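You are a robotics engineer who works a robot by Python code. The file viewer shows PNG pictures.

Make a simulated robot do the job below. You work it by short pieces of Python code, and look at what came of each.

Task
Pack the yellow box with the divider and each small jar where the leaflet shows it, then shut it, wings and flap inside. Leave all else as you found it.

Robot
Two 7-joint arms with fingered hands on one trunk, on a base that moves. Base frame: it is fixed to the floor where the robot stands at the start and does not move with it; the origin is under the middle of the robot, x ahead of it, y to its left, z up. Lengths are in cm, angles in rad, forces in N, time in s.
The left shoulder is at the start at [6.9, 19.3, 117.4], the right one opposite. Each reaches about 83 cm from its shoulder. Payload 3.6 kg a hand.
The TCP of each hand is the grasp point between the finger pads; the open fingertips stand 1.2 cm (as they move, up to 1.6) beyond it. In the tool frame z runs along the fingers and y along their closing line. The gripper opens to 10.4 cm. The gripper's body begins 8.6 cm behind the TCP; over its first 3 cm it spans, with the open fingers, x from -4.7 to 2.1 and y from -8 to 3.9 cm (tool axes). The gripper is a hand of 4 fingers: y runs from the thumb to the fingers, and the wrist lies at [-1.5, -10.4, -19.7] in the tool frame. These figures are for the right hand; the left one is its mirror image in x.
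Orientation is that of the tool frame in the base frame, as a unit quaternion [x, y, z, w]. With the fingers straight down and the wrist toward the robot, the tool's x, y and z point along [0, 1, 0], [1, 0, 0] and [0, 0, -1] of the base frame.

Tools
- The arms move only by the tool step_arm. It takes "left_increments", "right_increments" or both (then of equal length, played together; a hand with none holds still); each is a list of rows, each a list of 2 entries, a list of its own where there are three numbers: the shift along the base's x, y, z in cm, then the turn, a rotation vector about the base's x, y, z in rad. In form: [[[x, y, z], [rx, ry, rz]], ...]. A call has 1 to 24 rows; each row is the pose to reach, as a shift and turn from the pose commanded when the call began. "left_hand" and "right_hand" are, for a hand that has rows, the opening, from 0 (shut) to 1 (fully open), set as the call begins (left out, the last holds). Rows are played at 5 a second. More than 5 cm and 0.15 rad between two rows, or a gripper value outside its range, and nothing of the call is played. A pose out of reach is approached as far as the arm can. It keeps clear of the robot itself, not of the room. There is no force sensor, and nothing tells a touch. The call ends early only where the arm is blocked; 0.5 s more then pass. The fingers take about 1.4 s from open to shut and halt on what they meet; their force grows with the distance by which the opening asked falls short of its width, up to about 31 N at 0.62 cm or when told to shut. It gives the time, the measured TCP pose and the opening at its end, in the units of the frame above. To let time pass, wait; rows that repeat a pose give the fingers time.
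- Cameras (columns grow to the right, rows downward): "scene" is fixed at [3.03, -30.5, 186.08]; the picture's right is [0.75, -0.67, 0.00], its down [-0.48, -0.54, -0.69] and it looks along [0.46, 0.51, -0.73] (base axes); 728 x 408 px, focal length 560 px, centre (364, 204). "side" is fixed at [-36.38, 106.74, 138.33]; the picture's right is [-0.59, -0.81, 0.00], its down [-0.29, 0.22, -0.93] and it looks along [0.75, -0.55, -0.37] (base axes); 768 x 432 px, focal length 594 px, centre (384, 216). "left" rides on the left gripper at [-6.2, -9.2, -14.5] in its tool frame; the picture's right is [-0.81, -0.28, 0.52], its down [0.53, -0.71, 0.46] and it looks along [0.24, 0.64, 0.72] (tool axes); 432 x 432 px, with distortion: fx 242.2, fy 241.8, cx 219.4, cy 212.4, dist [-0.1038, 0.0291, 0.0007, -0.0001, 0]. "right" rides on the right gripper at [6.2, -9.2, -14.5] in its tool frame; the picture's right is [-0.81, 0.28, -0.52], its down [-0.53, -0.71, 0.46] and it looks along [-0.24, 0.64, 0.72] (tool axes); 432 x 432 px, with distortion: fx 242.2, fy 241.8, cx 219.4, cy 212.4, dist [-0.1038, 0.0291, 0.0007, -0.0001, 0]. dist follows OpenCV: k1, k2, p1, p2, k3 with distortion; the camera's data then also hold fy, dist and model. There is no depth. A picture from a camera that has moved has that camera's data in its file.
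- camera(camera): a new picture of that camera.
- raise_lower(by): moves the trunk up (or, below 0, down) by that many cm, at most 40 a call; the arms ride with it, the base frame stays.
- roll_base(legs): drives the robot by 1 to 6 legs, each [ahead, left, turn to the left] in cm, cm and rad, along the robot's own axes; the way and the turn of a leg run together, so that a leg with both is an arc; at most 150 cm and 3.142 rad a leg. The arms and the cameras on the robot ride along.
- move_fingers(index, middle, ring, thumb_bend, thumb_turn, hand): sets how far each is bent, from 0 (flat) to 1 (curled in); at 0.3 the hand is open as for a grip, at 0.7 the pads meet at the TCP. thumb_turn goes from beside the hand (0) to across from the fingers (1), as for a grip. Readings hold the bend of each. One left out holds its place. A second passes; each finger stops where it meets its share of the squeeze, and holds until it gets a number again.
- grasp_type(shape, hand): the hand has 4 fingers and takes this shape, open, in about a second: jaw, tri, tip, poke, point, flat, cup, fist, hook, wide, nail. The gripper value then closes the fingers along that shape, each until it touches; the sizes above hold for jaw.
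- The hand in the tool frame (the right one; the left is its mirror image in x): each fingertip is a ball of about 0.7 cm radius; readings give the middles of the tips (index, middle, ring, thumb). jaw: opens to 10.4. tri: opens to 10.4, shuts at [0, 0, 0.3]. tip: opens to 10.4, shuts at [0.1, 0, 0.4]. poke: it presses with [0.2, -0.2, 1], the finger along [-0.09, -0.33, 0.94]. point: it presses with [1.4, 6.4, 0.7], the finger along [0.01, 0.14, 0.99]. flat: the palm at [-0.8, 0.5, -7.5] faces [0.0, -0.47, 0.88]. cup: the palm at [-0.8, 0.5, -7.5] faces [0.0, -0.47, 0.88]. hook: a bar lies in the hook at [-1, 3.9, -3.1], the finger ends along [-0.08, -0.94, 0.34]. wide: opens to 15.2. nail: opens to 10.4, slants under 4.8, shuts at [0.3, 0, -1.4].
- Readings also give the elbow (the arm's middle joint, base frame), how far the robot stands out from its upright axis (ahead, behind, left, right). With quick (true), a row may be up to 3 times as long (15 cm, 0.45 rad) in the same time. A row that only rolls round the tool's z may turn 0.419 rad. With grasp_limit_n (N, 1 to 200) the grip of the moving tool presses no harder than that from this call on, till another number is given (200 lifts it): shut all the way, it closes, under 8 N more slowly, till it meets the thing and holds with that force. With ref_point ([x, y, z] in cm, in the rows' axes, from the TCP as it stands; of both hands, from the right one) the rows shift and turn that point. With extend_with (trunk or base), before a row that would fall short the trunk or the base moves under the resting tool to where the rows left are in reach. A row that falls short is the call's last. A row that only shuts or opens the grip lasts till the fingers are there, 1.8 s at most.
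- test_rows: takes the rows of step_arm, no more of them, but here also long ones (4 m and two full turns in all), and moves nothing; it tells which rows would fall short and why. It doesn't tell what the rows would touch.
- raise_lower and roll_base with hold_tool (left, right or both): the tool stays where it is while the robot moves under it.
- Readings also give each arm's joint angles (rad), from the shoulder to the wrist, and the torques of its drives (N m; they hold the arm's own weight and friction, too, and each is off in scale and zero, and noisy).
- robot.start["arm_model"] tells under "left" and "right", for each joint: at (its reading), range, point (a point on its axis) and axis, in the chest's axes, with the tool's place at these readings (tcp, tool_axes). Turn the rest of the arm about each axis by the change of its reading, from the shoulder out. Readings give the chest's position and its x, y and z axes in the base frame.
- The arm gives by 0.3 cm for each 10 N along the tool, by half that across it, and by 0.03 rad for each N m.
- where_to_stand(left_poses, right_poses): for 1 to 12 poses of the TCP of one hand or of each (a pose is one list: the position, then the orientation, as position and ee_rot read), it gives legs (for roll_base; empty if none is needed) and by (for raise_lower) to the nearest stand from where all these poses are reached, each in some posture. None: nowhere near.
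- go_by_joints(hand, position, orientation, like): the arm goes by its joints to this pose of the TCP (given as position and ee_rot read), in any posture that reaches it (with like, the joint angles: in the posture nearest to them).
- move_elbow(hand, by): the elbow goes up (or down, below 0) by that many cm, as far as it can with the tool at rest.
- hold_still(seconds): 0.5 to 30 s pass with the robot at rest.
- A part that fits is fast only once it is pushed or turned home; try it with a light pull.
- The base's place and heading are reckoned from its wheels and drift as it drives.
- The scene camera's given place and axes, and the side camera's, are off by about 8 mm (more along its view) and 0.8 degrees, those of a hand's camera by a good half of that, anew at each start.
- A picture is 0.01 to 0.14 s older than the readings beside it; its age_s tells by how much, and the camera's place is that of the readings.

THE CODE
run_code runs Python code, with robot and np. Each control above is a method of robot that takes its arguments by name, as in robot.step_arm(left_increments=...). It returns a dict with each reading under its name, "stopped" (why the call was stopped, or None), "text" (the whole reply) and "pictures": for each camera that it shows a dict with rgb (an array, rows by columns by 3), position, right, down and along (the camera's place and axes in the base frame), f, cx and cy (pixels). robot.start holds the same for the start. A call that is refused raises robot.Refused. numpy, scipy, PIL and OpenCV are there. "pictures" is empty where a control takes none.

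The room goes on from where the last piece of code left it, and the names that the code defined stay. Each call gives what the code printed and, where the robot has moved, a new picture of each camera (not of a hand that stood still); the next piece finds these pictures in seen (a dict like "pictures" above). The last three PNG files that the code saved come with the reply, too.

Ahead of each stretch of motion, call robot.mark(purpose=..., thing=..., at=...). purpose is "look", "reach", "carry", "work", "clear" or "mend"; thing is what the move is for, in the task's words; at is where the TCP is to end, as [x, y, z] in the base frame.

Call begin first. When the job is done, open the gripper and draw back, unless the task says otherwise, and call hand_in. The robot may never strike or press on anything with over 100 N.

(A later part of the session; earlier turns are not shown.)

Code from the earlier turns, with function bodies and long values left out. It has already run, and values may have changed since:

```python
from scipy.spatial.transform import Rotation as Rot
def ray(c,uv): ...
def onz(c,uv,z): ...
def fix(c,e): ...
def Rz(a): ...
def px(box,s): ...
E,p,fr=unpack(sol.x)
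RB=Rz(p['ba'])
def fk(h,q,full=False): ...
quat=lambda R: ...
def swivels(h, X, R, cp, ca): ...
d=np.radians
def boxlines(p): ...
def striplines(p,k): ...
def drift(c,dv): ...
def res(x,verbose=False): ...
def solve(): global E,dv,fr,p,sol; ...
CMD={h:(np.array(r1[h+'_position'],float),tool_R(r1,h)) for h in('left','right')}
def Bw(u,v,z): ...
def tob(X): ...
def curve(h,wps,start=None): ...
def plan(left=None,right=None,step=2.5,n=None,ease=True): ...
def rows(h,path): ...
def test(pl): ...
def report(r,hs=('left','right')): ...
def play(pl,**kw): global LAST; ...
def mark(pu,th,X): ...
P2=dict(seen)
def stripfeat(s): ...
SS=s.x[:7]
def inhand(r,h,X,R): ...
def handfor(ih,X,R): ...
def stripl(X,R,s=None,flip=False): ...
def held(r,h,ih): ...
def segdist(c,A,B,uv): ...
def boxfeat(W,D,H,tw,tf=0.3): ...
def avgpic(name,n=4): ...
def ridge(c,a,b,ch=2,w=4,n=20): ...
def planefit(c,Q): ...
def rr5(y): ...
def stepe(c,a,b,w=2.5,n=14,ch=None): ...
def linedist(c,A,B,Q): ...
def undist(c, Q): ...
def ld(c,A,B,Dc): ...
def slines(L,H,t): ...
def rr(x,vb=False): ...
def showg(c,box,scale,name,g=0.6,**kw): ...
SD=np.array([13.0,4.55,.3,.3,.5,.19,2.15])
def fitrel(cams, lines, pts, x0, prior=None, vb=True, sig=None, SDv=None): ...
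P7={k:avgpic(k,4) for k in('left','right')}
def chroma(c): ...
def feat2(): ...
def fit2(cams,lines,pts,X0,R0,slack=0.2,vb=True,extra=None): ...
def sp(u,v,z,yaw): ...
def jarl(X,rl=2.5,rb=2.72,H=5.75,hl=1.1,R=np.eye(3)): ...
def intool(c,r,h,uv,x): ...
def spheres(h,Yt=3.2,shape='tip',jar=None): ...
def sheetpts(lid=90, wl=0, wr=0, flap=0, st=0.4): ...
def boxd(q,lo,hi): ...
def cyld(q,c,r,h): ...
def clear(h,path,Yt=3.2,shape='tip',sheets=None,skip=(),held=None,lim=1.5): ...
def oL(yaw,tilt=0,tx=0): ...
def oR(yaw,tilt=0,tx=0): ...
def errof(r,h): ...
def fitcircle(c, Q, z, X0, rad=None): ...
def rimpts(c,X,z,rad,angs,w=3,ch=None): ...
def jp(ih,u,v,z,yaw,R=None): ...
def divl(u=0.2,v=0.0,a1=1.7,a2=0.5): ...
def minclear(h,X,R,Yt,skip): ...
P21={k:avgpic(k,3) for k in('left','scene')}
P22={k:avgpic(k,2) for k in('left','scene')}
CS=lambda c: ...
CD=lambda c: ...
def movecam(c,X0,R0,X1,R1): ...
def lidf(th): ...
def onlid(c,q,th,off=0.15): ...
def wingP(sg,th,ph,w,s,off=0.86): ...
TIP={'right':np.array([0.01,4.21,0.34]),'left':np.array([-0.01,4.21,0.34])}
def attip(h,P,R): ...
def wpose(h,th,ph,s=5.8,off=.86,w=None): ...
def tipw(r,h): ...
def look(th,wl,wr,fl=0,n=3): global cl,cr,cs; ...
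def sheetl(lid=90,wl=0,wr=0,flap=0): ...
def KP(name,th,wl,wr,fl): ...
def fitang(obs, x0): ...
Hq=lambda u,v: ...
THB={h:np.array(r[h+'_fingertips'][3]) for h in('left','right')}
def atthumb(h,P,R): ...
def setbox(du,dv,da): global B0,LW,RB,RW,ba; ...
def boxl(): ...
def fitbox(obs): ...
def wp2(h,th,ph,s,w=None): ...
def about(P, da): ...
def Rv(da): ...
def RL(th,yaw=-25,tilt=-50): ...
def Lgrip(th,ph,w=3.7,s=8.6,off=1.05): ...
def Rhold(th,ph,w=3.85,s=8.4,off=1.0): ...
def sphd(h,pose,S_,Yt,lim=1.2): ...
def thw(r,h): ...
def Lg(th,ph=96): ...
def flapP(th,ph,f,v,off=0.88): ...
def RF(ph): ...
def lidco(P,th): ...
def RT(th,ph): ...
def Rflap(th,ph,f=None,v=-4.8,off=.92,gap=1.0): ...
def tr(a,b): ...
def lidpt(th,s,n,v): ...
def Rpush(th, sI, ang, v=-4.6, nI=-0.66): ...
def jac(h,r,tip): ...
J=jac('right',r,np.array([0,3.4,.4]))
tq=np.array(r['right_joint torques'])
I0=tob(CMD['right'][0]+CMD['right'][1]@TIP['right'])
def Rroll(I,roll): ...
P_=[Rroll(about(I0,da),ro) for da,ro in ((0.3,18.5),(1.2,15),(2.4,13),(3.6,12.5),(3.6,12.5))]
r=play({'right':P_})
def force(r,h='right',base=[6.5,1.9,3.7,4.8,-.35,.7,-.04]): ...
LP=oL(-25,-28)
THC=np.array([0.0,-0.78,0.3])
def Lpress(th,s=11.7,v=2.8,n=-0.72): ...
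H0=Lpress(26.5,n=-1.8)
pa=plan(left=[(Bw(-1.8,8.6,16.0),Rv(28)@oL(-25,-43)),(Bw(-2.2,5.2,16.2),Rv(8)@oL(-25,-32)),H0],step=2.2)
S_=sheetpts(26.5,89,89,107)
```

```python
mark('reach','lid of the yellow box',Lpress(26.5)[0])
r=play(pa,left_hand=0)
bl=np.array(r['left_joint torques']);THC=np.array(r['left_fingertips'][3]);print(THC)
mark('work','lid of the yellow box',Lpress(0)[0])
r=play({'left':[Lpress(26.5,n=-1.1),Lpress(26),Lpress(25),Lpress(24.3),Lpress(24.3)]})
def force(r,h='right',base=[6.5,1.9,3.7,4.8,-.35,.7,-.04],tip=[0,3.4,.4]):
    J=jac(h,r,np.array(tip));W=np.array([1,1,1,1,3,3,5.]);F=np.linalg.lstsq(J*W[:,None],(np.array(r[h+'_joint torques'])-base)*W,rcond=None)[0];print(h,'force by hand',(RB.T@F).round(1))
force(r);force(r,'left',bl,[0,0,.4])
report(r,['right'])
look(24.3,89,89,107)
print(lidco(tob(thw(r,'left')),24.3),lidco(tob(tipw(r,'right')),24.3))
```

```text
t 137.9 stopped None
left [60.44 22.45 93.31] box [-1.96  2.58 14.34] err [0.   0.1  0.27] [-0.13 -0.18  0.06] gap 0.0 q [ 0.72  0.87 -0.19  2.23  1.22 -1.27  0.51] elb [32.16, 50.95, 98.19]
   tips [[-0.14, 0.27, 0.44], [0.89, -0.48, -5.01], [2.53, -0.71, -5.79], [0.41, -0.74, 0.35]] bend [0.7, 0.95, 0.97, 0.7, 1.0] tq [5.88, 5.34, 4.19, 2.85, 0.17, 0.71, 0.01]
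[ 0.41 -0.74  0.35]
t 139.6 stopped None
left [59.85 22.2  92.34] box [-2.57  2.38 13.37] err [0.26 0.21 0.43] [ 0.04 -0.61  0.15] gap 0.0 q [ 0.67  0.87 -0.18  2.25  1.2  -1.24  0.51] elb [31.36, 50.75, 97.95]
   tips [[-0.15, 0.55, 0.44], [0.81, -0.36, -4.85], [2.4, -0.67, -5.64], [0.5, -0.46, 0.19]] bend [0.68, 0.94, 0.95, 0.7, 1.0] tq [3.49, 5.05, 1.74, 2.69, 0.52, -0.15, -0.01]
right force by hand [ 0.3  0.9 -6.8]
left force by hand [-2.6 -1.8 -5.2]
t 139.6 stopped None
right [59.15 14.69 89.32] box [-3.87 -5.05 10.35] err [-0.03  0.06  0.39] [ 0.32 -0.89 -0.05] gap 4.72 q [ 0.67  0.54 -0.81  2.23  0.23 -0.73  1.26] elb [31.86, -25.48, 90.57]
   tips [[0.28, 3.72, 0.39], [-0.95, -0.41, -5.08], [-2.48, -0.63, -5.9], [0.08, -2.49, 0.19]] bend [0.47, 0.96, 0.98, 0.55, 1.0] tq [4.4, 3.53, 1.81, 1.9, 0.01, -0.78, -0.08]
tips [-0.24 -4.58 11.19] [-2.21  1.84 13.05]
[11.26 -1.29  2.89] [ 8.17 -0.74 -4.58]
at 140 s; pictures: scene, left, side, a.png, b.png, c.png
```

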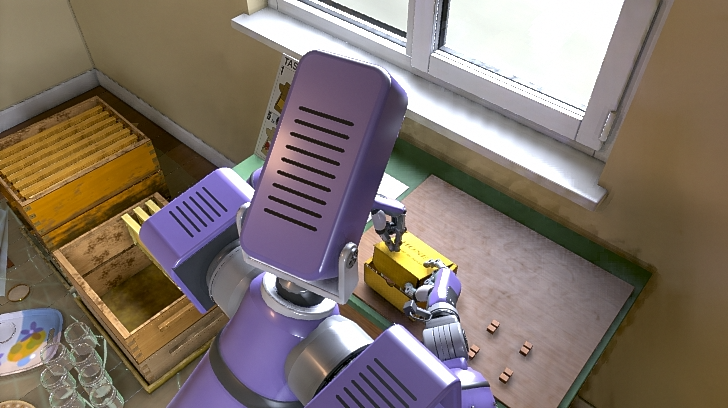

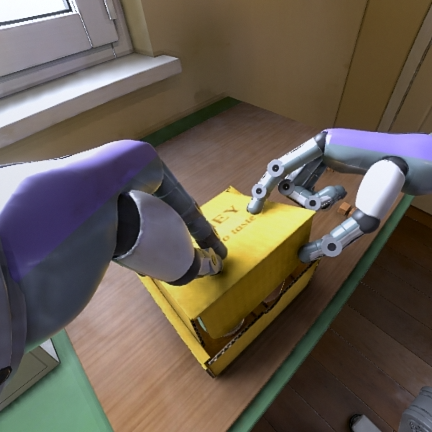

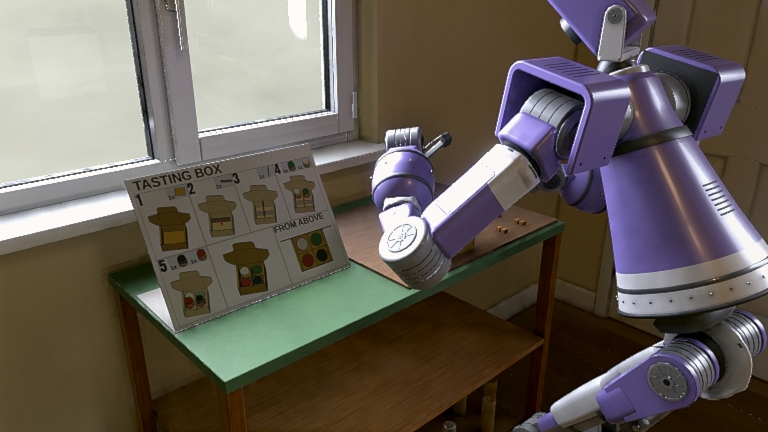

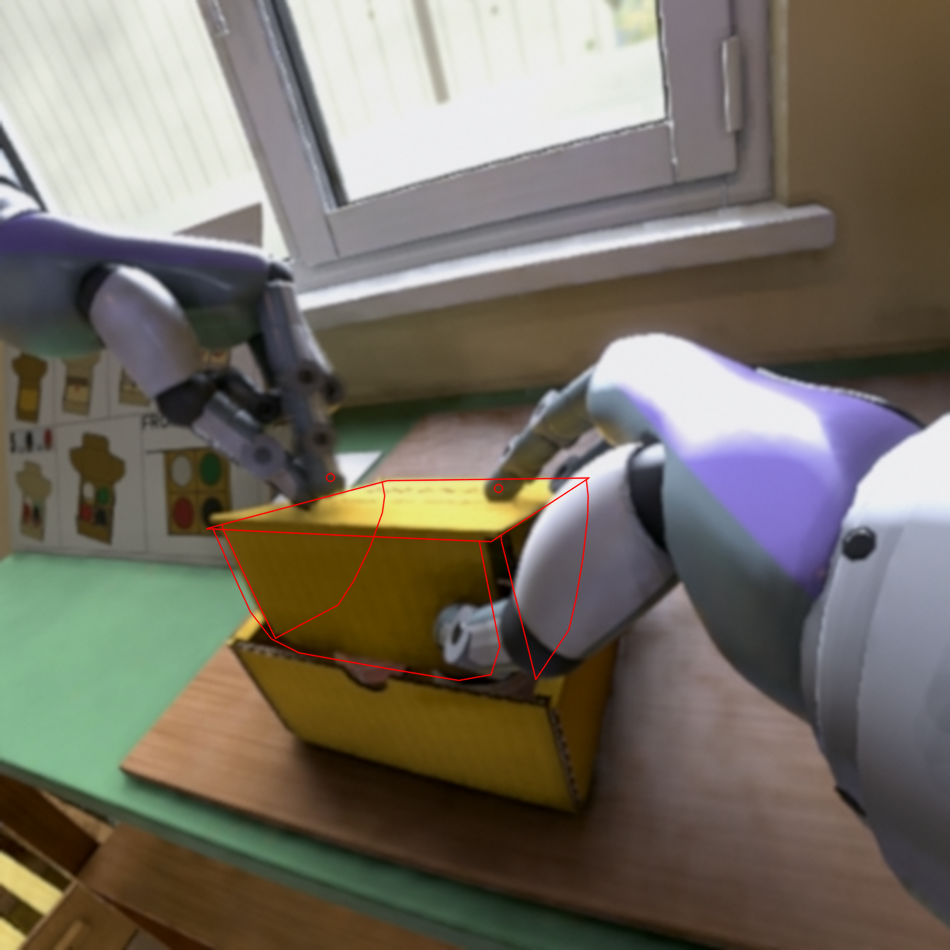

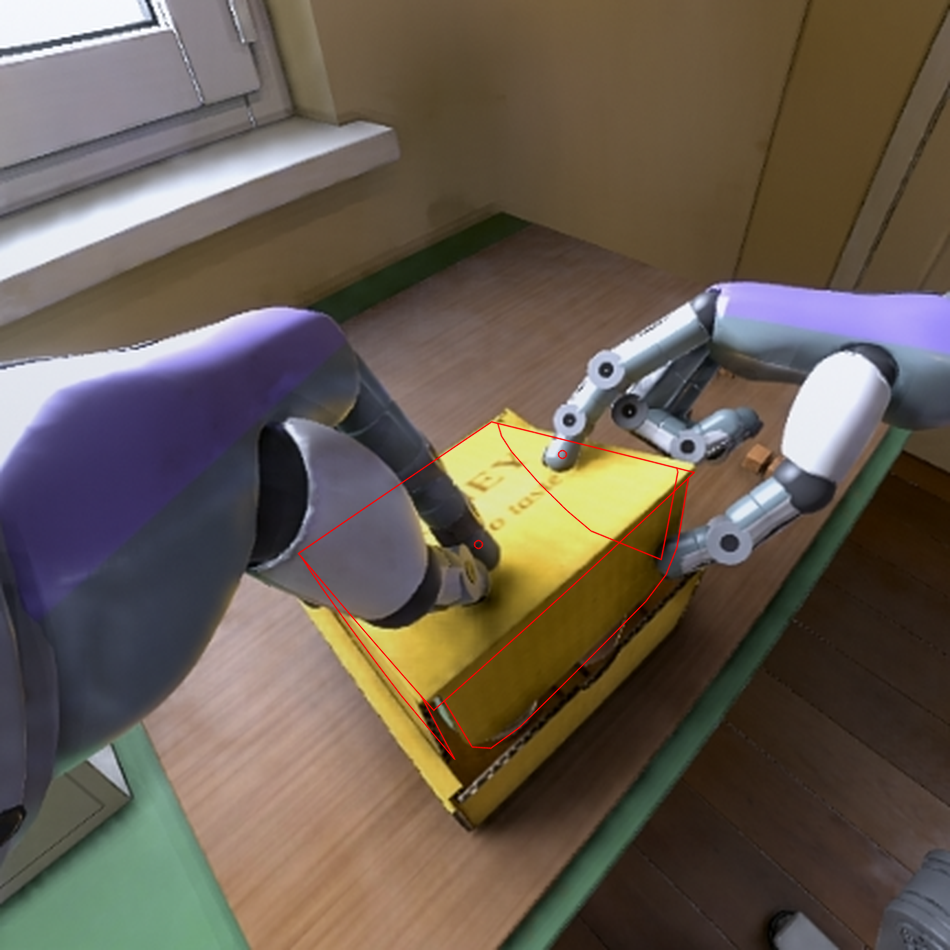

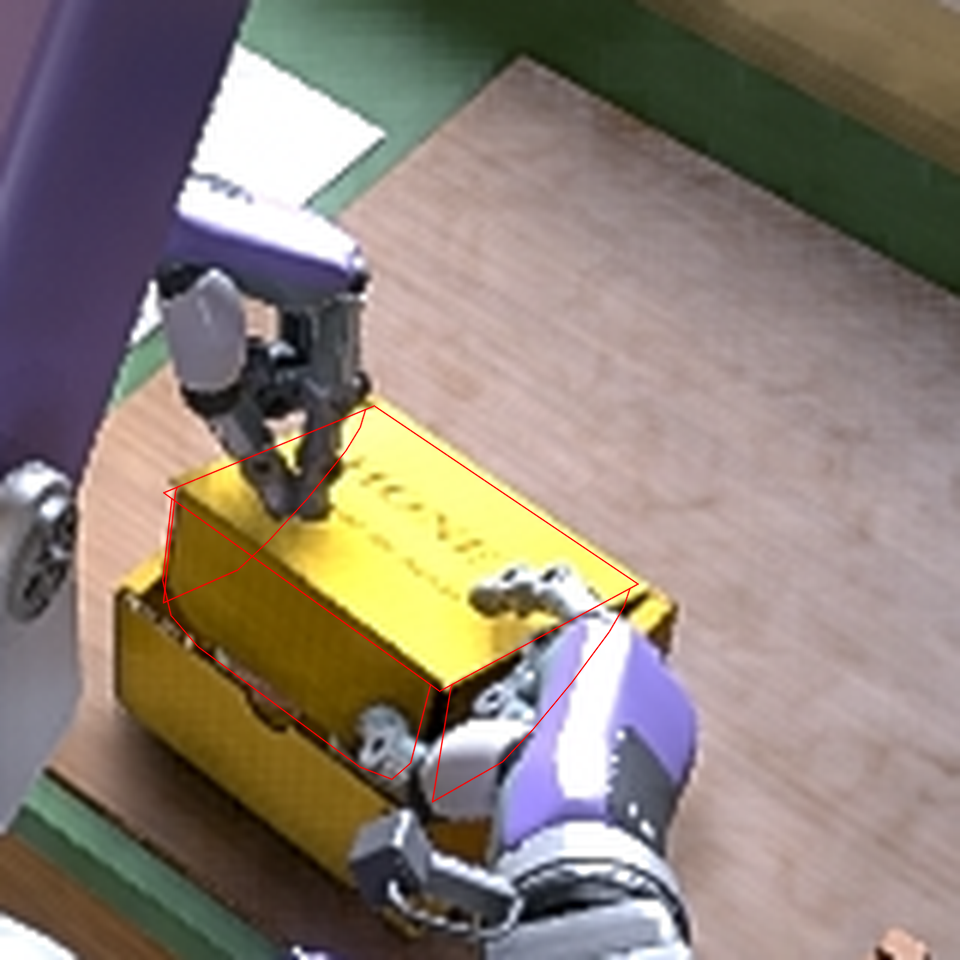

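```python
r=play({'left':[Lpress(23.3),Lpress(22.3),Lpress(21.5),Lpress(21.5),Lpress(21.5)]})
force(r);force(r,'left',bl,[0,0,.4])
report(r,['right'])
look(24.3,89,89,107)
print(lidco(tob(thw(r,'left')),24.3),lidco(tob(tipw(r,'right')),24.3))
```

```text
t 141.8 stopped None
left [59.31 22.15 92.22] box [-3.11  2.37 13.25] err [-0.02  0.18  0.82] [-0.23 -0.66  0.09] gap 0.0 q [ 0.65  0.87 -0.18  2.26  1.19 -1.23  0.5 ] elb [30.92, 50.8, 97.62]
   tips [[-0.3, -0.01, 0.29], [0.75, -0.34, -5.65], [2.48, -0.55, -6.34], [0.58, 0.14, 0.11]] bend [0.71, 0.99, 1.0, 0.7, 1.0] tq [2.3, 5.08, 0.57, 1.2, -0.09, -0.47, -0.19]
right force by hand [ 2.5  2.7 -7.1]
left force by hand [  0.   -2.9 -11. ]
t 141.8 stopped None
right [59.12 14.69 89.29] box [-3.9  -5.05 10.32] err [-0.06  0.06  0.36] [ 0.25 -0.97 -0.09] gap 4.7 q [ 0.67  0.54 -0.81  2.23  0.23 -0.73  1.26] elb [31.86, -25.48, 90.57]
   tips [[0.28, 3.72, 0.39], [-0.95, -0.41, -5.08], [-2.48, -0.63, -5.9], [0.08, -2.49, 0.19]] bend [0.47, 0.96, 0.98, 0.55, 1.0] tq [5.09, 3.1, 1.95, 1.68, 0.01, -0.64, -0.1]
tips [-0.27 -4.58 11.16] [-3.29  2.01 13.13]
[11.19 -1.24  2.73] [ 8.19 -0.7  -4.58]
at 144 s; pictures: scene, left, side, a.png, b.png, c.png
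```

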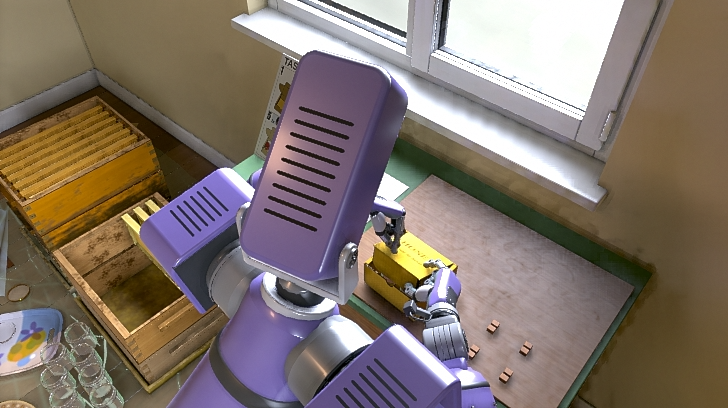

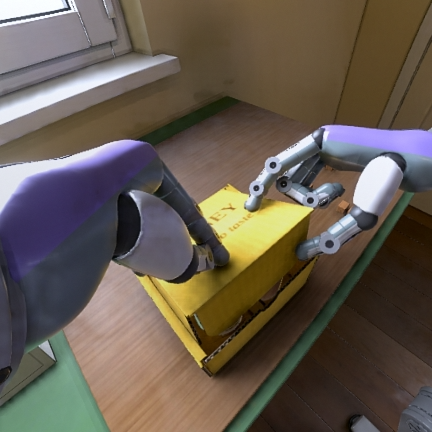

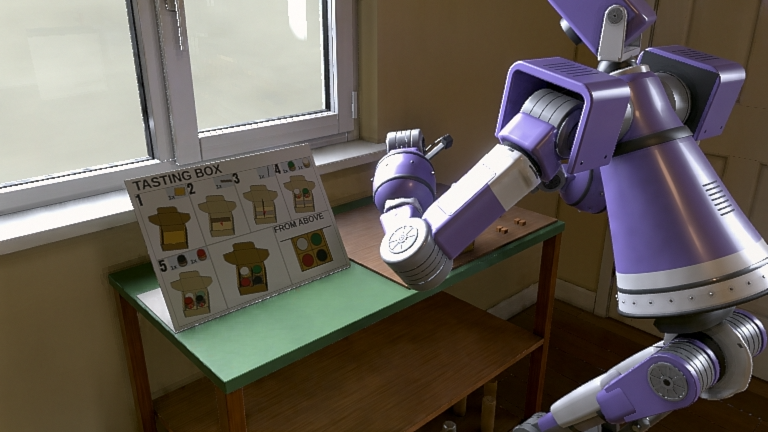

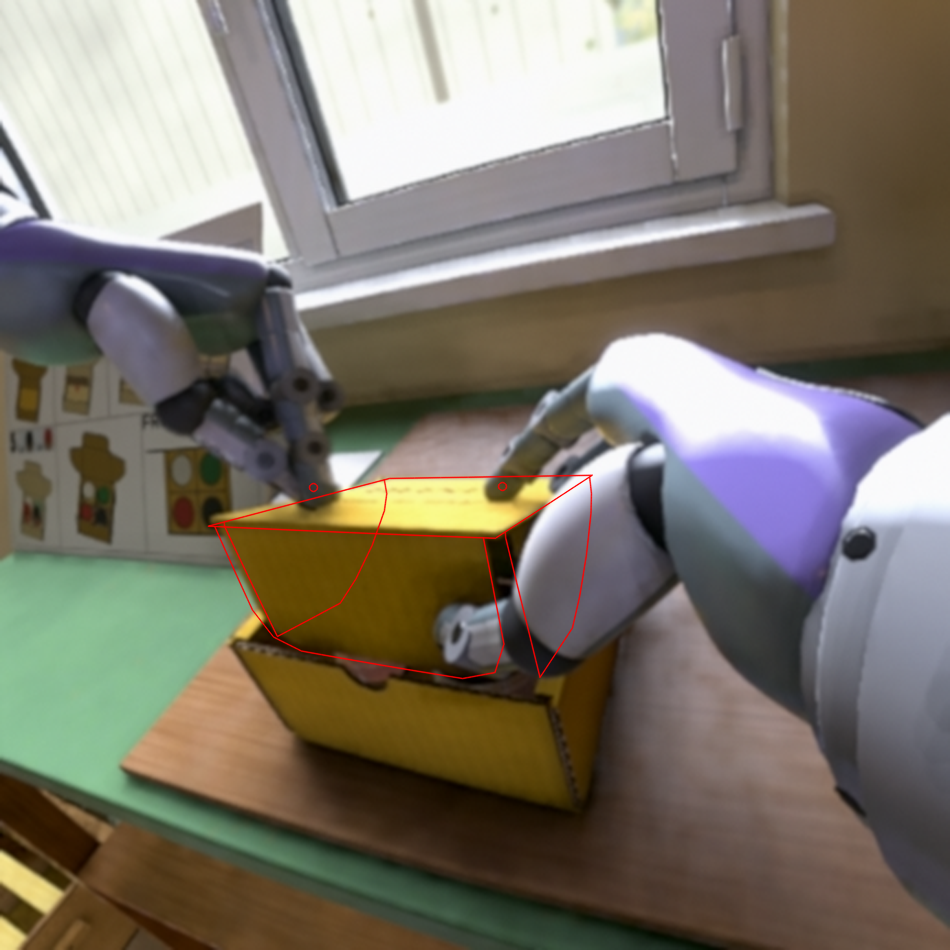

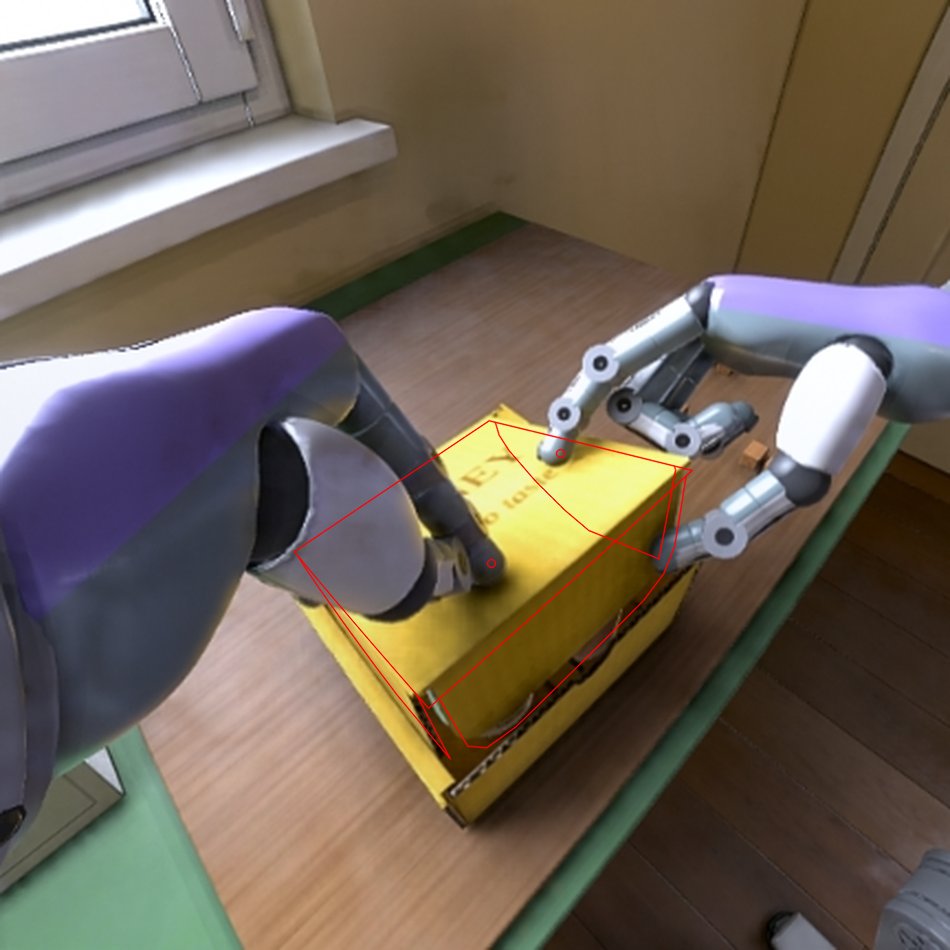

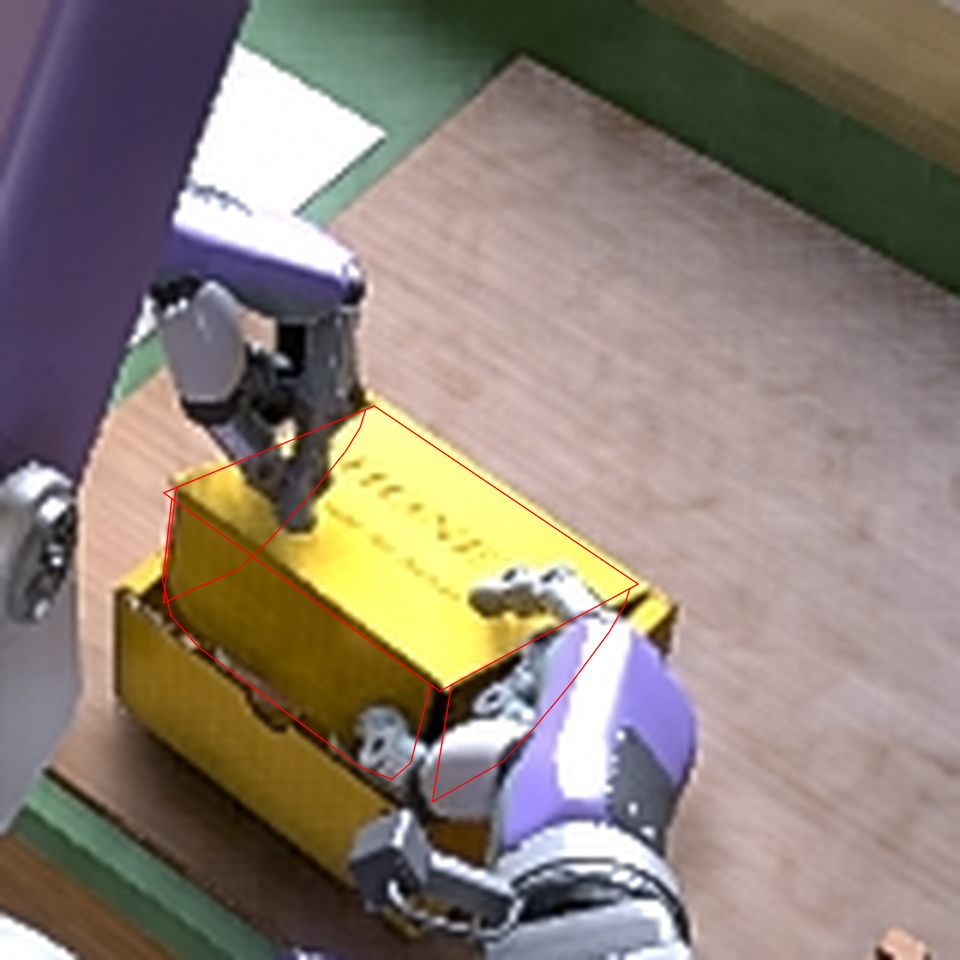

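```python
names=[]
def scan(n,v,dep=0):
    if isinstance(v,dict):
        if 'rgb' in v: names.append((n,v['rgb'].shape[:2],tuple(tob(v['position']).round(1))))
        elif dep<2:
            for k,w in v.items(): scan(f'{n}[{k!r}]',w,dep+1)
    elif isinstance(v,(list,tuple)) and dep<2 and len(v)<30:
        for i,w in enumerate(v): scan(f'{n}[{i}]',w,dep+1)
for n,v in list(globals().items()):
    if not n.startswith('__'): scan(n,v)
for a in names:
    if a[1]==(432,432): print(a[0],[float(x) for x in a[2]])
import glob,os;print(glob.glob('*'))
print(SS if 'SS' in globals() else None,SD)
```

```text
seen['right'] [-15.9, -12.3, 21.6]
seen['left'] [-11.0, 7.4, 28.6]
S['pictures']['right'] [-28.9, -19.6, 27.7]
S['pictures']['left'] [-24.6, 10.3, 30.8]
c [-18.2, -12.8, 19.8]
P1['right'] [-10.6, -13.1, 27.6]
P1['left'] [-6.4, 16.9, 30.6]
P2['right'] [-13.3, -21.1, 21.4]
P2['left'] [-6.2, 28.5, 27.5]
r2['pictures']['right'] [-17.1, -12.4, 19.5]
Pa [9.2, -18.6, 16.1]
Pb [0.1, -38.9, 20.1]
P3['right'] [-13.2, -19.8, 26.6]
P3['left'] [-6.2, 28.5, 27.5]
cA [-14.4, -20.9, 18.7]
c3 [-14.1, -19.5, 27.4]
c3l [-5.9, 28.4, 27.1]
c2 [-14.1, -20.8, 22.2]
c1 [-11.4, -12.8, 28.4]
c2l [-5.9, 28.5, 27.1]
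oa[0][0] [-14.4, -20.9, 18.7]
oa[1][0] [-14.4, -20.9, 18.7]
oa[2][0] [-14.4, -20.9, 18.7]
oa[3][0] [-14.4, -20.9, 18.7]
oa[4][0] [-14.4, -20.9, 18.7]
oa[5][0] [-14.4, -20.9, 18.7]
oa[6][0] [-14.4, -20.9, 18.7]
oa[7][0] [-14.4, -20.9, 18.7]
oa[8][0] [-14.4, -20.9, 18.7]
oa[9][0] [-14.1, -20.8, 22.2]
oa[10][0] [-14.1, -20.8, 22.2]
oa[11][0] [-14.1, -20.8, 22.2]
oa[12][0] [-14.1, -20.8, 22.2]
oa[13][0] [-11.4, -12.8, 28.4]
oa[14][0] [-5.9, 28.5, 27.1]
ob[0][0] [-14.1, -19.5, 27.4]
ob[1][0] [-14.1, -19.5, 27.4]
ob[2][0] [-14.1, -19.5, 27.4]
ob[3][0] [-14.1, -19.5, 27.4]
ob[4][0] [-14.1, -19.5, 27.4]
ob[5][0] [-14.1, -19.5, 27.4]
ob[6][0] [-14.1, -19.5, 27.4]
ob[7][0] [-14.1, -19.5, 27.4]
ob[8][0] [-14.1, -19.5, 27.4]
ob[9][0] [-14.1, -19.5, 27.4]
ob[10][0] [-5.9, 28.4, 27.1]
ob[11][0] [-5.9, 28.4, 27.1]
P4['right'] [-10.0, 3.2, 25.3]
P4['left'] [-6.2, 28.5, 27.5]
cl [-10.7, 7.5, 28.3]
cl3 [-5.9, 28.4, 27.1]
P5['left'] [-6.2, 28.5, 27.5]
P5['right'] [-10.3, 2.9, 24.6]
cr [-16.9, -12.7, 22.1]
cam4['right'] [-10.8, 3.3, 26.1]
cam4['left'] [-5.9, 28.4, 27.2]
cam5['right'] [-11.0, 2.9, 25.4]
cam5['left'] [-5.9, 28.4, 27.2]
P6['left'] [-6.2, 28.5, 27.5]
P6['right'] [-10.0, 2.1, 18.0]
c8 [-10.9, 2.2, 18.8]
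cc [8.5, -20.6, 20.4]
cl8 [-5.9, 28.4, 27.1]
P7['left'] [-6.2, 28.5, 27.5]
P7['right'] [-8.4, 3.7, 18.7]
P8['left'] [-6.2, 28.5, 27.5]
P8['right'] [-8.4, 3.7, 18.7]
P9['left'] [-6.2, 28.5, 27.5]
P9['right'] [-5.5, -18.6, 19.9]
P10['right'] [-5.6, -18.8, 16.2]
P11['left'] [-6.2, 28.5, 27.5]
P11['right'] [-6.2, -18.2, 22.7]
P12['left'] [-6.2, 28.4, 27.5]
P12['right'] [-4.0, -10.7, 24.2]
P13['left'] [-6.2, 28.5, 27.5]
P13['right'] [-3.5, -10.7, 21.9]
P14['left'] [-6.2, 28.5, 27.5]
P14['right'] [-3.8, -10.9, 18.1]
P15['left'] [-6.2, 28.5, 27.5]
P15['right'] [-3.5, -10.8, 16.8]
cl4 [-5.9, 28.4, 27.1]
cl6 [-5.9, 28.4, 27.1]
cl2 [-5.9, 28.5, 27.1]
P16['left'] [-6.2, 28.5, 27.5]
P16['right'] [9.2, -18.3, 19.9]
Pc [-0.1, -38.6, 21.9]
c16 [8.7, -19.2, 20.5]
P17['left'] [-6.2, 28.5, 27.5]
P17['right'] [-11.3, -1.8, 21.5]
P18['left'] [-6.2, 28.5, 27.5]
P18['right'] [-11.1, -1.7, 16.2]
P19['left'] [-6.2, 28.5, 27.5]
P19['right'] [-12.3, -2.5, 20.8]
P20['left'] [2.9, 20.4, 21.8]
P20['right'] [0.2, -38.7, 23.3]
P21['left'] [-10.0, 2.5, 24.0]
P22['left'] [-9.8, 2.3, 18.8]
P23['left'] [-8.9, 24.5, 28.1]
P23['right'] [0.1, -38.9, 20.1]
P24['left'] [-9.0, 24.4, 28.2]
P24['right'] [-13.5, -5.5, 25.7]
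P25['left'] [-9.0, 24.4, 28.2]
P25['right'] [-13.2, -5.5, 20.4]
ch [-1.4, -13.4, 25.7]
['now.json', 'a.png', 'c.png', 'printed.txt', 'pics', 'b.png']
[12.98  4.52  0.41  0.27  0.48  0.19  2.13] [13.    4.55  0.3   0.3   0.5   0.19  2.15]
at 144 s; pictures: none, as the robot has not moved
```

```python
showg(P7['right'],(0,100,432,432),2.3,'a.png',g=.7)
showg(P22['left'],(100,100,432,432),2.9,'b.png',g=.7)
showg(P2['right'],(0,100,432,432),2.3,'c.png',g=.7)
```

```text
at 144 s; pictures: a.png, b.png, c.png
```

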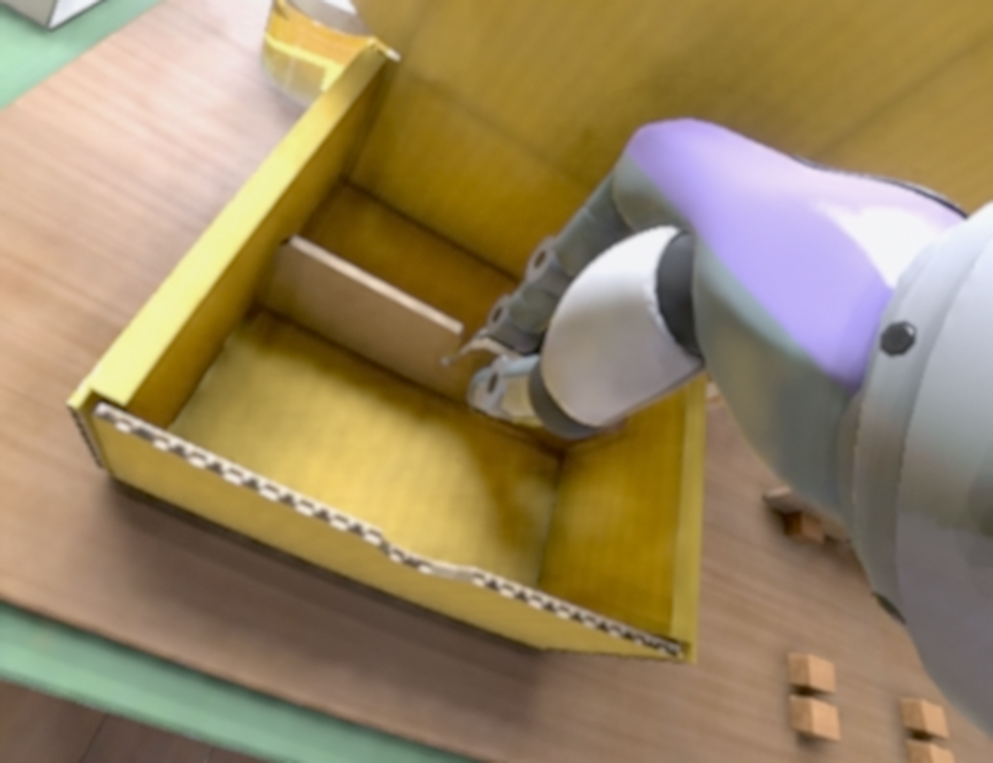

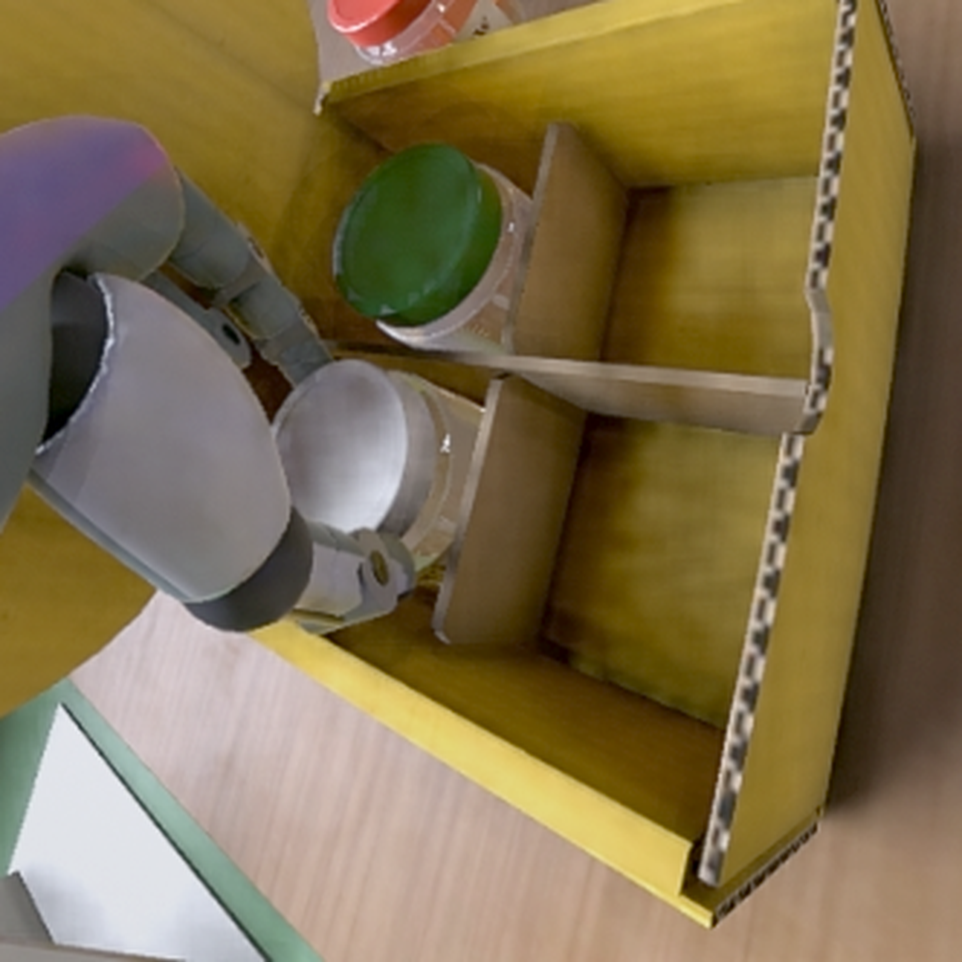

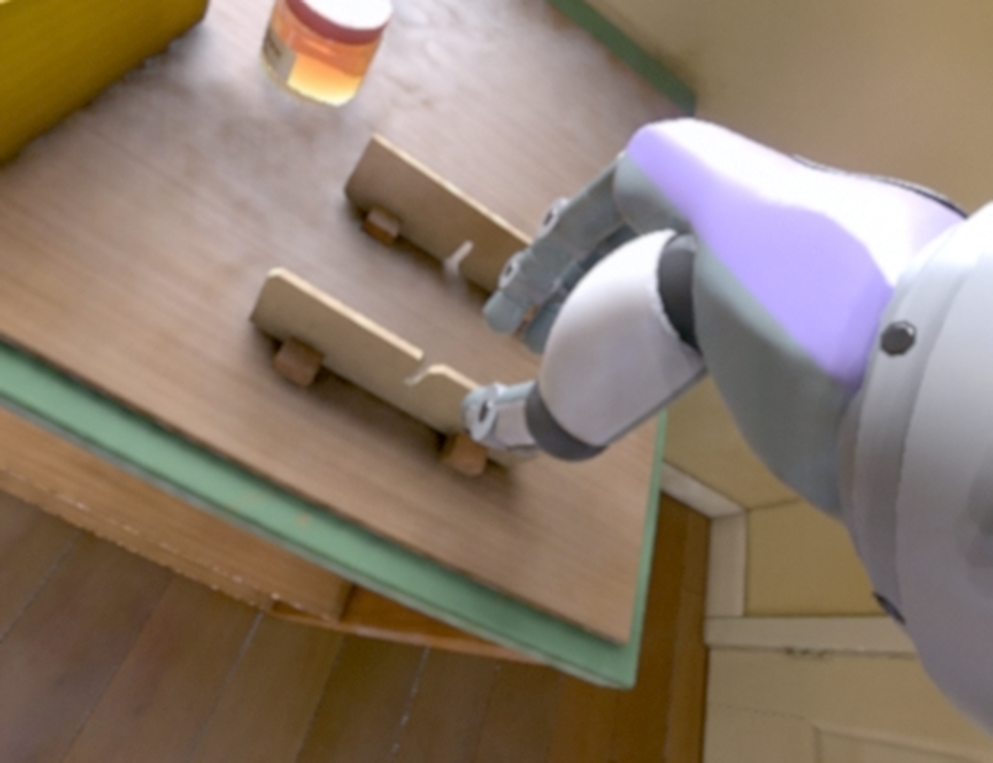

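```python
c22=P22['left'];print(c22.keys())
showg(c22,(275,130,335,180),16,'a.png',g=.55)
showg(c22,(235,290,315,345),12,'b.png',g=.5)
showg(P21['left'],(150,150,380,400),4,'c.png',g=.65)
```

```text
dict_keys(['position', 'right', 'down', 'along', 'f', 'cx', 'cy', 'fy', 'dist', 'model', 'age_s', 'rgb'])
at 144 s; pictures: a.png, b.png, c.png
```

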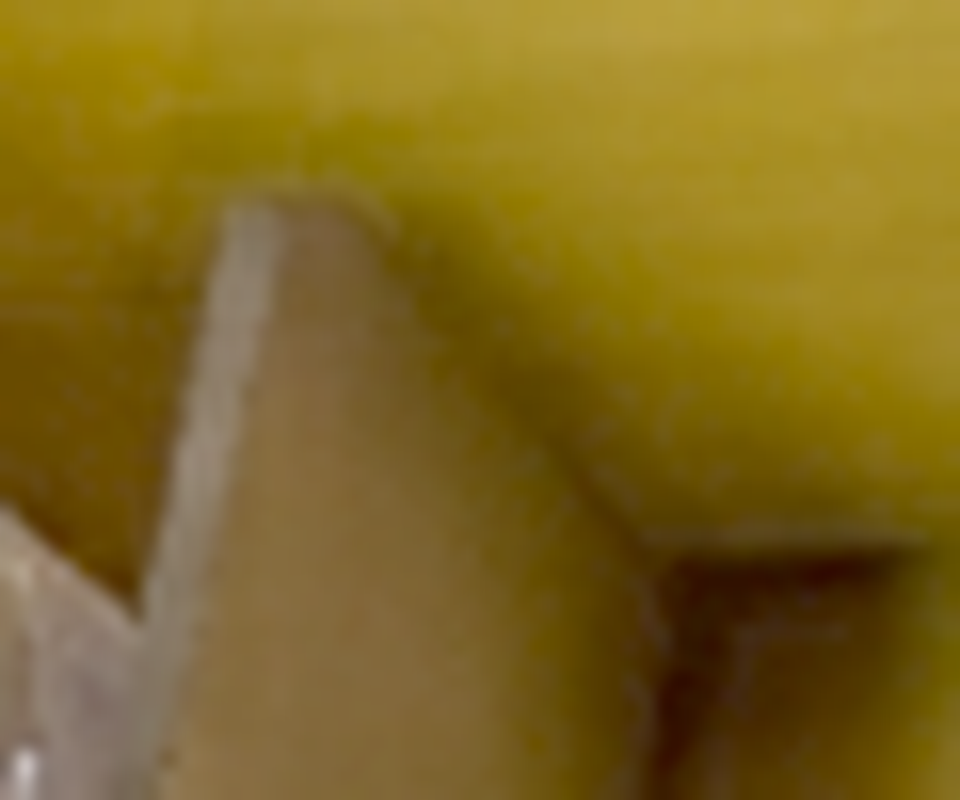

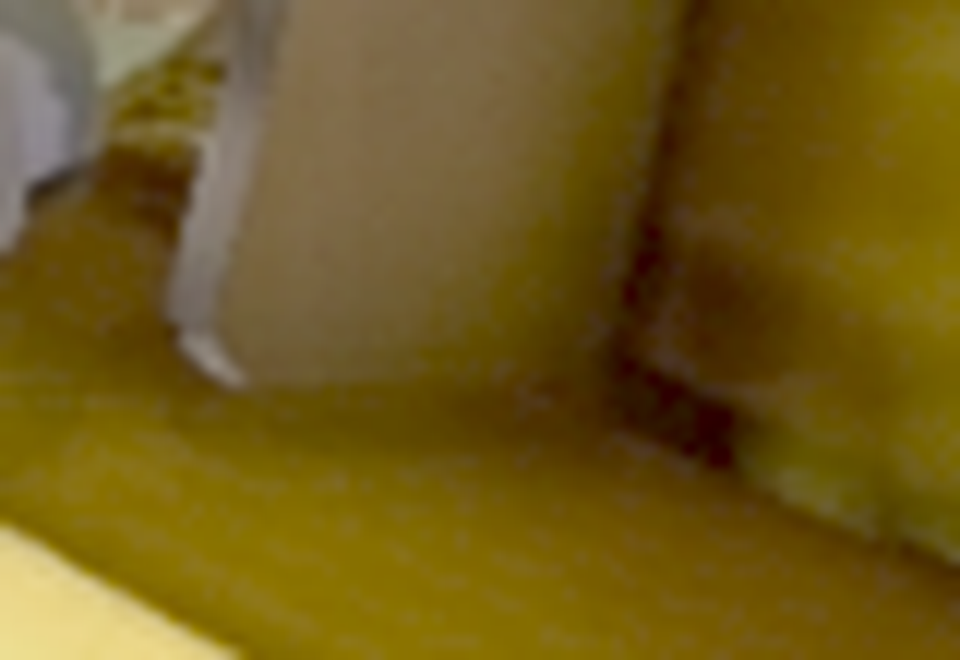

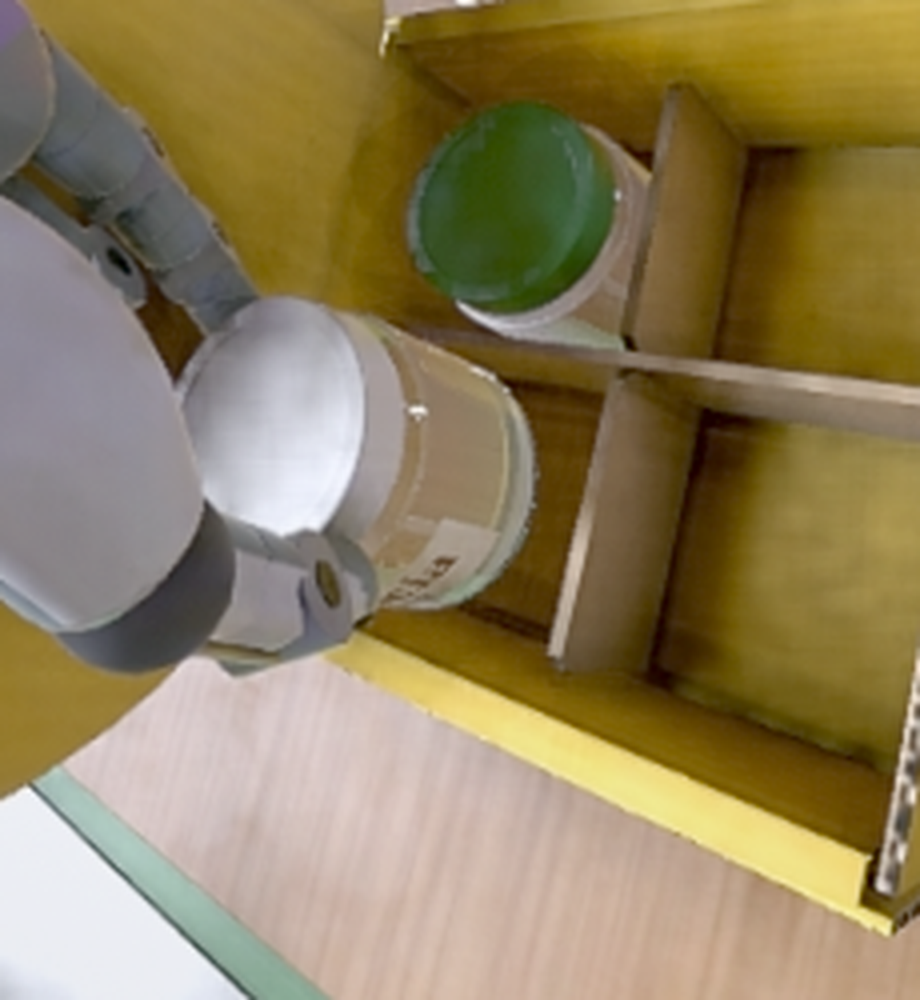

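```python
B00=np.array([62.89,19.86,78.97]);RB0=Rz(0.113);t0=lambda X:(np.array(X)-B00)@RB0
c=fix(c22,E['left']);print(t0(c['position']))
A=px((275,130),16);Bq=px((235,290),12);C=px((100,100),2.9)
def onu(c,q,u):
    o,dd=ray(c,q);o=t0(o);dd=dd@RB0;return (o+dd*(u-o[0])/dd[0]).round(2)
oz=lambda c,q,z:t0(onz(c,q,78.97+z)).round(2)
print('top pts',oz(c,A(282,203),4.85),oz(c,A(200,600),4.85),oz(c,Bq(222,318),4.85),oz(c,Bq(280,20),4.85))
print('bottom',oz(c,A(655,700),.3),oz(c,Bq(690,30),.3),oz(c,Bq(625,290),.3))
uR=oz(c,A(282,203),4.85)[0];uL=oz(c,Bq(222,318),4.85)[0]
print('right',[onu(c,A(*q),uR) for q in ((282,203),(352,210),(480,355),(610,505))])
print('left',[onu(c,Bq(*q),uL) for q in ((222,318),(250,386),(400,380),(560,372))])
print('floor lines',[oz(c,A(*q),.3) for q in ((700,548),(900,545))],oz(c,C(800,177),.3),[oz(c,Bq(*q),.3) for q in ((620,425),(780,497),(950,570))],oz(c,C(720,723),.3))
print('wall top inner',[oz(c,C(*q),7.05) for q in ((345,97),(530,50),(700,3))],[oz(c,C(*q),7.05) for q in ((330,645),(500,738),(680,838))])
print('wall top outer',[oz(c,C(*q),7.05) for q in ((335,82),(600,5))],[oz(c,C(*q),7.05) for q in ((270,645),(500,790),(700,915))])
print('front wall',[oz(c,C(*q),7.05) for q in ((836,20),(856,20),(702,870),(723,870),(785,440),(805,440))])
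```

```text
[-9.69  2.97 18.5 ]
top pts [ 0.06 -6.42  4.85] [ 0.01 -4.38  4.85] [-0.18  6.17  4.85] [-0.06  4.57  4.85]
bottom [ 0.18 -5.99  0.3 ] [-0.03  4.24  0.3 ] [-0.01  5.97  0.3 ]
right [array([ 0.06, -6.43,  4.84]), array([ 0.06, -6.71,  4.28]), array([ 0.06, -6.66,  2.92]), array([ 0.06, -6.6 ,  1.39])]
left [array([-0.18,  6.17,  4.86]), array([-0.18,  6.54,  4.44]), array([-0.18,  6.5 ,  2.97]), array([-0.18,  6.45,  1.18])]
floor lines [array([ 0.09, -6.9 ,  0.3 ]), array([-1.04, -6.82,  0.3 ])] [-4.49 -6.8   0.3 ] [array([-0.2 ,  6.79,  0.3 ]), array([-1.36,  6.8 ,  0.3 ]), array([-2.49,  6.8 ,  0.3 ])] [-4.83  6.63  0.3 ]
wall top inner [array([ 6.26, -7.14,  7.05]), array([-0.27, -7.09,  7.05]), array([-4.2 , -7.22,  7.05])] [array([1.02, 7.04, 7.05]), array([-3.36,  6.96,  7.05]), array([-6.44,  6.96,  7.05])]
wall top outer [array([ 7.01, -7.84,  7.05]), array([-1.91, -7.86,  7.05])] [array([2.85, 7.76, 7.05]), array([-3.59,  7.72,  7.05]), array([-6.89,  7.74,  7.05])]
front wall [array([-6.67, -6.15,  7.05]), array([-6.98, -6.07,  7.05]), array([-6.8 ,  7.2 ,  7.05]), array([-7.05,  7.05,  7.05]), array([-6.77,  1.14,  7.05]), array([-7.03,  1.09,  7.05])]
at 144 s; pictures: none, as the robot has not moved
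```

```python
setbox(0.1,-0.25,-0.4)
print('R thumb',tob(thw(r,'right')),'R index',tob(tipw(r,'right')),'L',tob(thw(r,'left')),tob(tipw(r,'left')))
THB['right']=np.array([0.05,-2.6,0.25])
def straddle(T,I,tilt=-50):
    y=np.array(I)-T;D=np.linalg.norm(y);y/=D
    yaw=np.degrees(np.arctan2(y[1],y[0]));pit=np.arcsin(y[2])
    R=oR(yaw,tilt);ax=RB@np.array([np.sin(d(yaw)),-np.cos(d(yaw)),0])
    R=Rot.from_rotvec(ax*pit).as_matrix()@R
    return atthumb('right',T,R),D
T0_=tob(thw(r,'right'))
def dirp(T,yaw,pit,D=6.3): return np.array(T)+D*np.array([np.cos(d(yaw))*np.cos(d(pit)),np.sin(d(yaw))*np.cos(d(pit)),np.sin(d(pit))])
Ta=np.array([-6.7,-4.7,9.4]);Tb=np.array([-6.6,-4.8,9.3]);Tc=np.array([-6.15,-4.85,9.2])
W_=[straddle(Ta,dirp(Ta,-5,25))[0],straddle(Ta,dirp(Ta,-30,24))[0],straddle(Tb,dirp(Tb,-44,8))[0],straddle(Tc,dirp(Tc,-46,-13))[0]]
pa=plan(right=W_,step=3.0);print(len(pa['right']))
S_=sheetpts(26.5,88,88,112)
for p in pa['right']:
    sphd('right',p,S_,3.1,lim=.7)
clear('right',pa['right'],Yt=3.1,sheets={'lid':S_['lid']},skip=('red','green','black','white'),lim=1.5)
test(pa)
X,R=W_[-1];print(tob(X+R@[6.2,-9.2,-14.5]),tob(X+R@[-1.5,-10.4,-19.7]),[tob(X+R@[0,y,.35]).round(2) for y in (3.3,2,1.5)])
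X,R=CMD['left'];print('left cam/wrist',tob(X+R@[-6.2,-9.2,-14.5]),tob(X+R@[1.5,-10.4,-19.7]))
```

```text
R thumb [-6.37 -4.64  9.68] R index [-0.34 -4.33 11.16] L [-2.91  2.96 12.88] [-3.4   2.24 13.13]
14
right {'itip-lid': -0.68, 'iDIP-lid': 0.03, 'iDIP-wingR': 0.34, 'ttip-flap': 0.66, 'mPIP-wingR': 0.69}
right {'itip-lid': -0.61, 'iDIP-lid': 0.33, 'iDIP-wingR': 0.49}
right {'itip-lid': -0.4, 'itip-wingR': 0.59, 'iDIP-lid': 0.47, 'iDIP-wingR': 0.53}
right {'itip-lid': -0.48, 'itip-wingR': 0.11, 'iDIP-lid': 0.36, 'iDIP-wingR': 0.36}
right {'itip-lid': -0.52, 'itip-wingR': -0.4, 'iDIP-lid': 0.37, 'iDIP-wingR': 0.37}
right {'itip-lid': -0.52, 'itip-wingR': -0.52, 'iDIP-lid': 0.6, 'iDIP-wingR': 0.6}
right {'itip-lid': -0.02, 'itip-wingR': -0.02, 'ttip-flap': 0.69}
right {'itip-lid': 0.57, 'itip-wingR': 0.5, 'ttip-flap': 0.69}
right {'ttip-flap': 0.64}
right {'ttip-flap': 0.55}
right {'ttip-flap': 0.52}
right {'ttip-flap': 0.4}
right {'ttip-flap': 0.25}
right {'ttip-flap': 0.1}
right {'lid': (-0.68, 'itip', 0), 'wallR': (0.63, 'itip', 13), 'wallF': (1.14, 'ttip', 2)}
every row is in reach
right fingertips at the last pose, as now bent (base frame): [[61.7, 10.7, 86.8], [55.8, 9.3, 90.3], [54.4, 8.3, 89.7], [57.0, 14.5, 88.2]]
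[-13.68  -7.62  24.51] [-21.32 -12.57  22.29] [array([-2.14, -8.94,  7.77]), array([-3.02, -8.03,  8.07]), array([-3.36, -7.68,  8.18])]
left cam/wrist [-11.03   7.46  28.14] [-8.28 16.36 29.12]
at 144 s; pictures: scene, side
```

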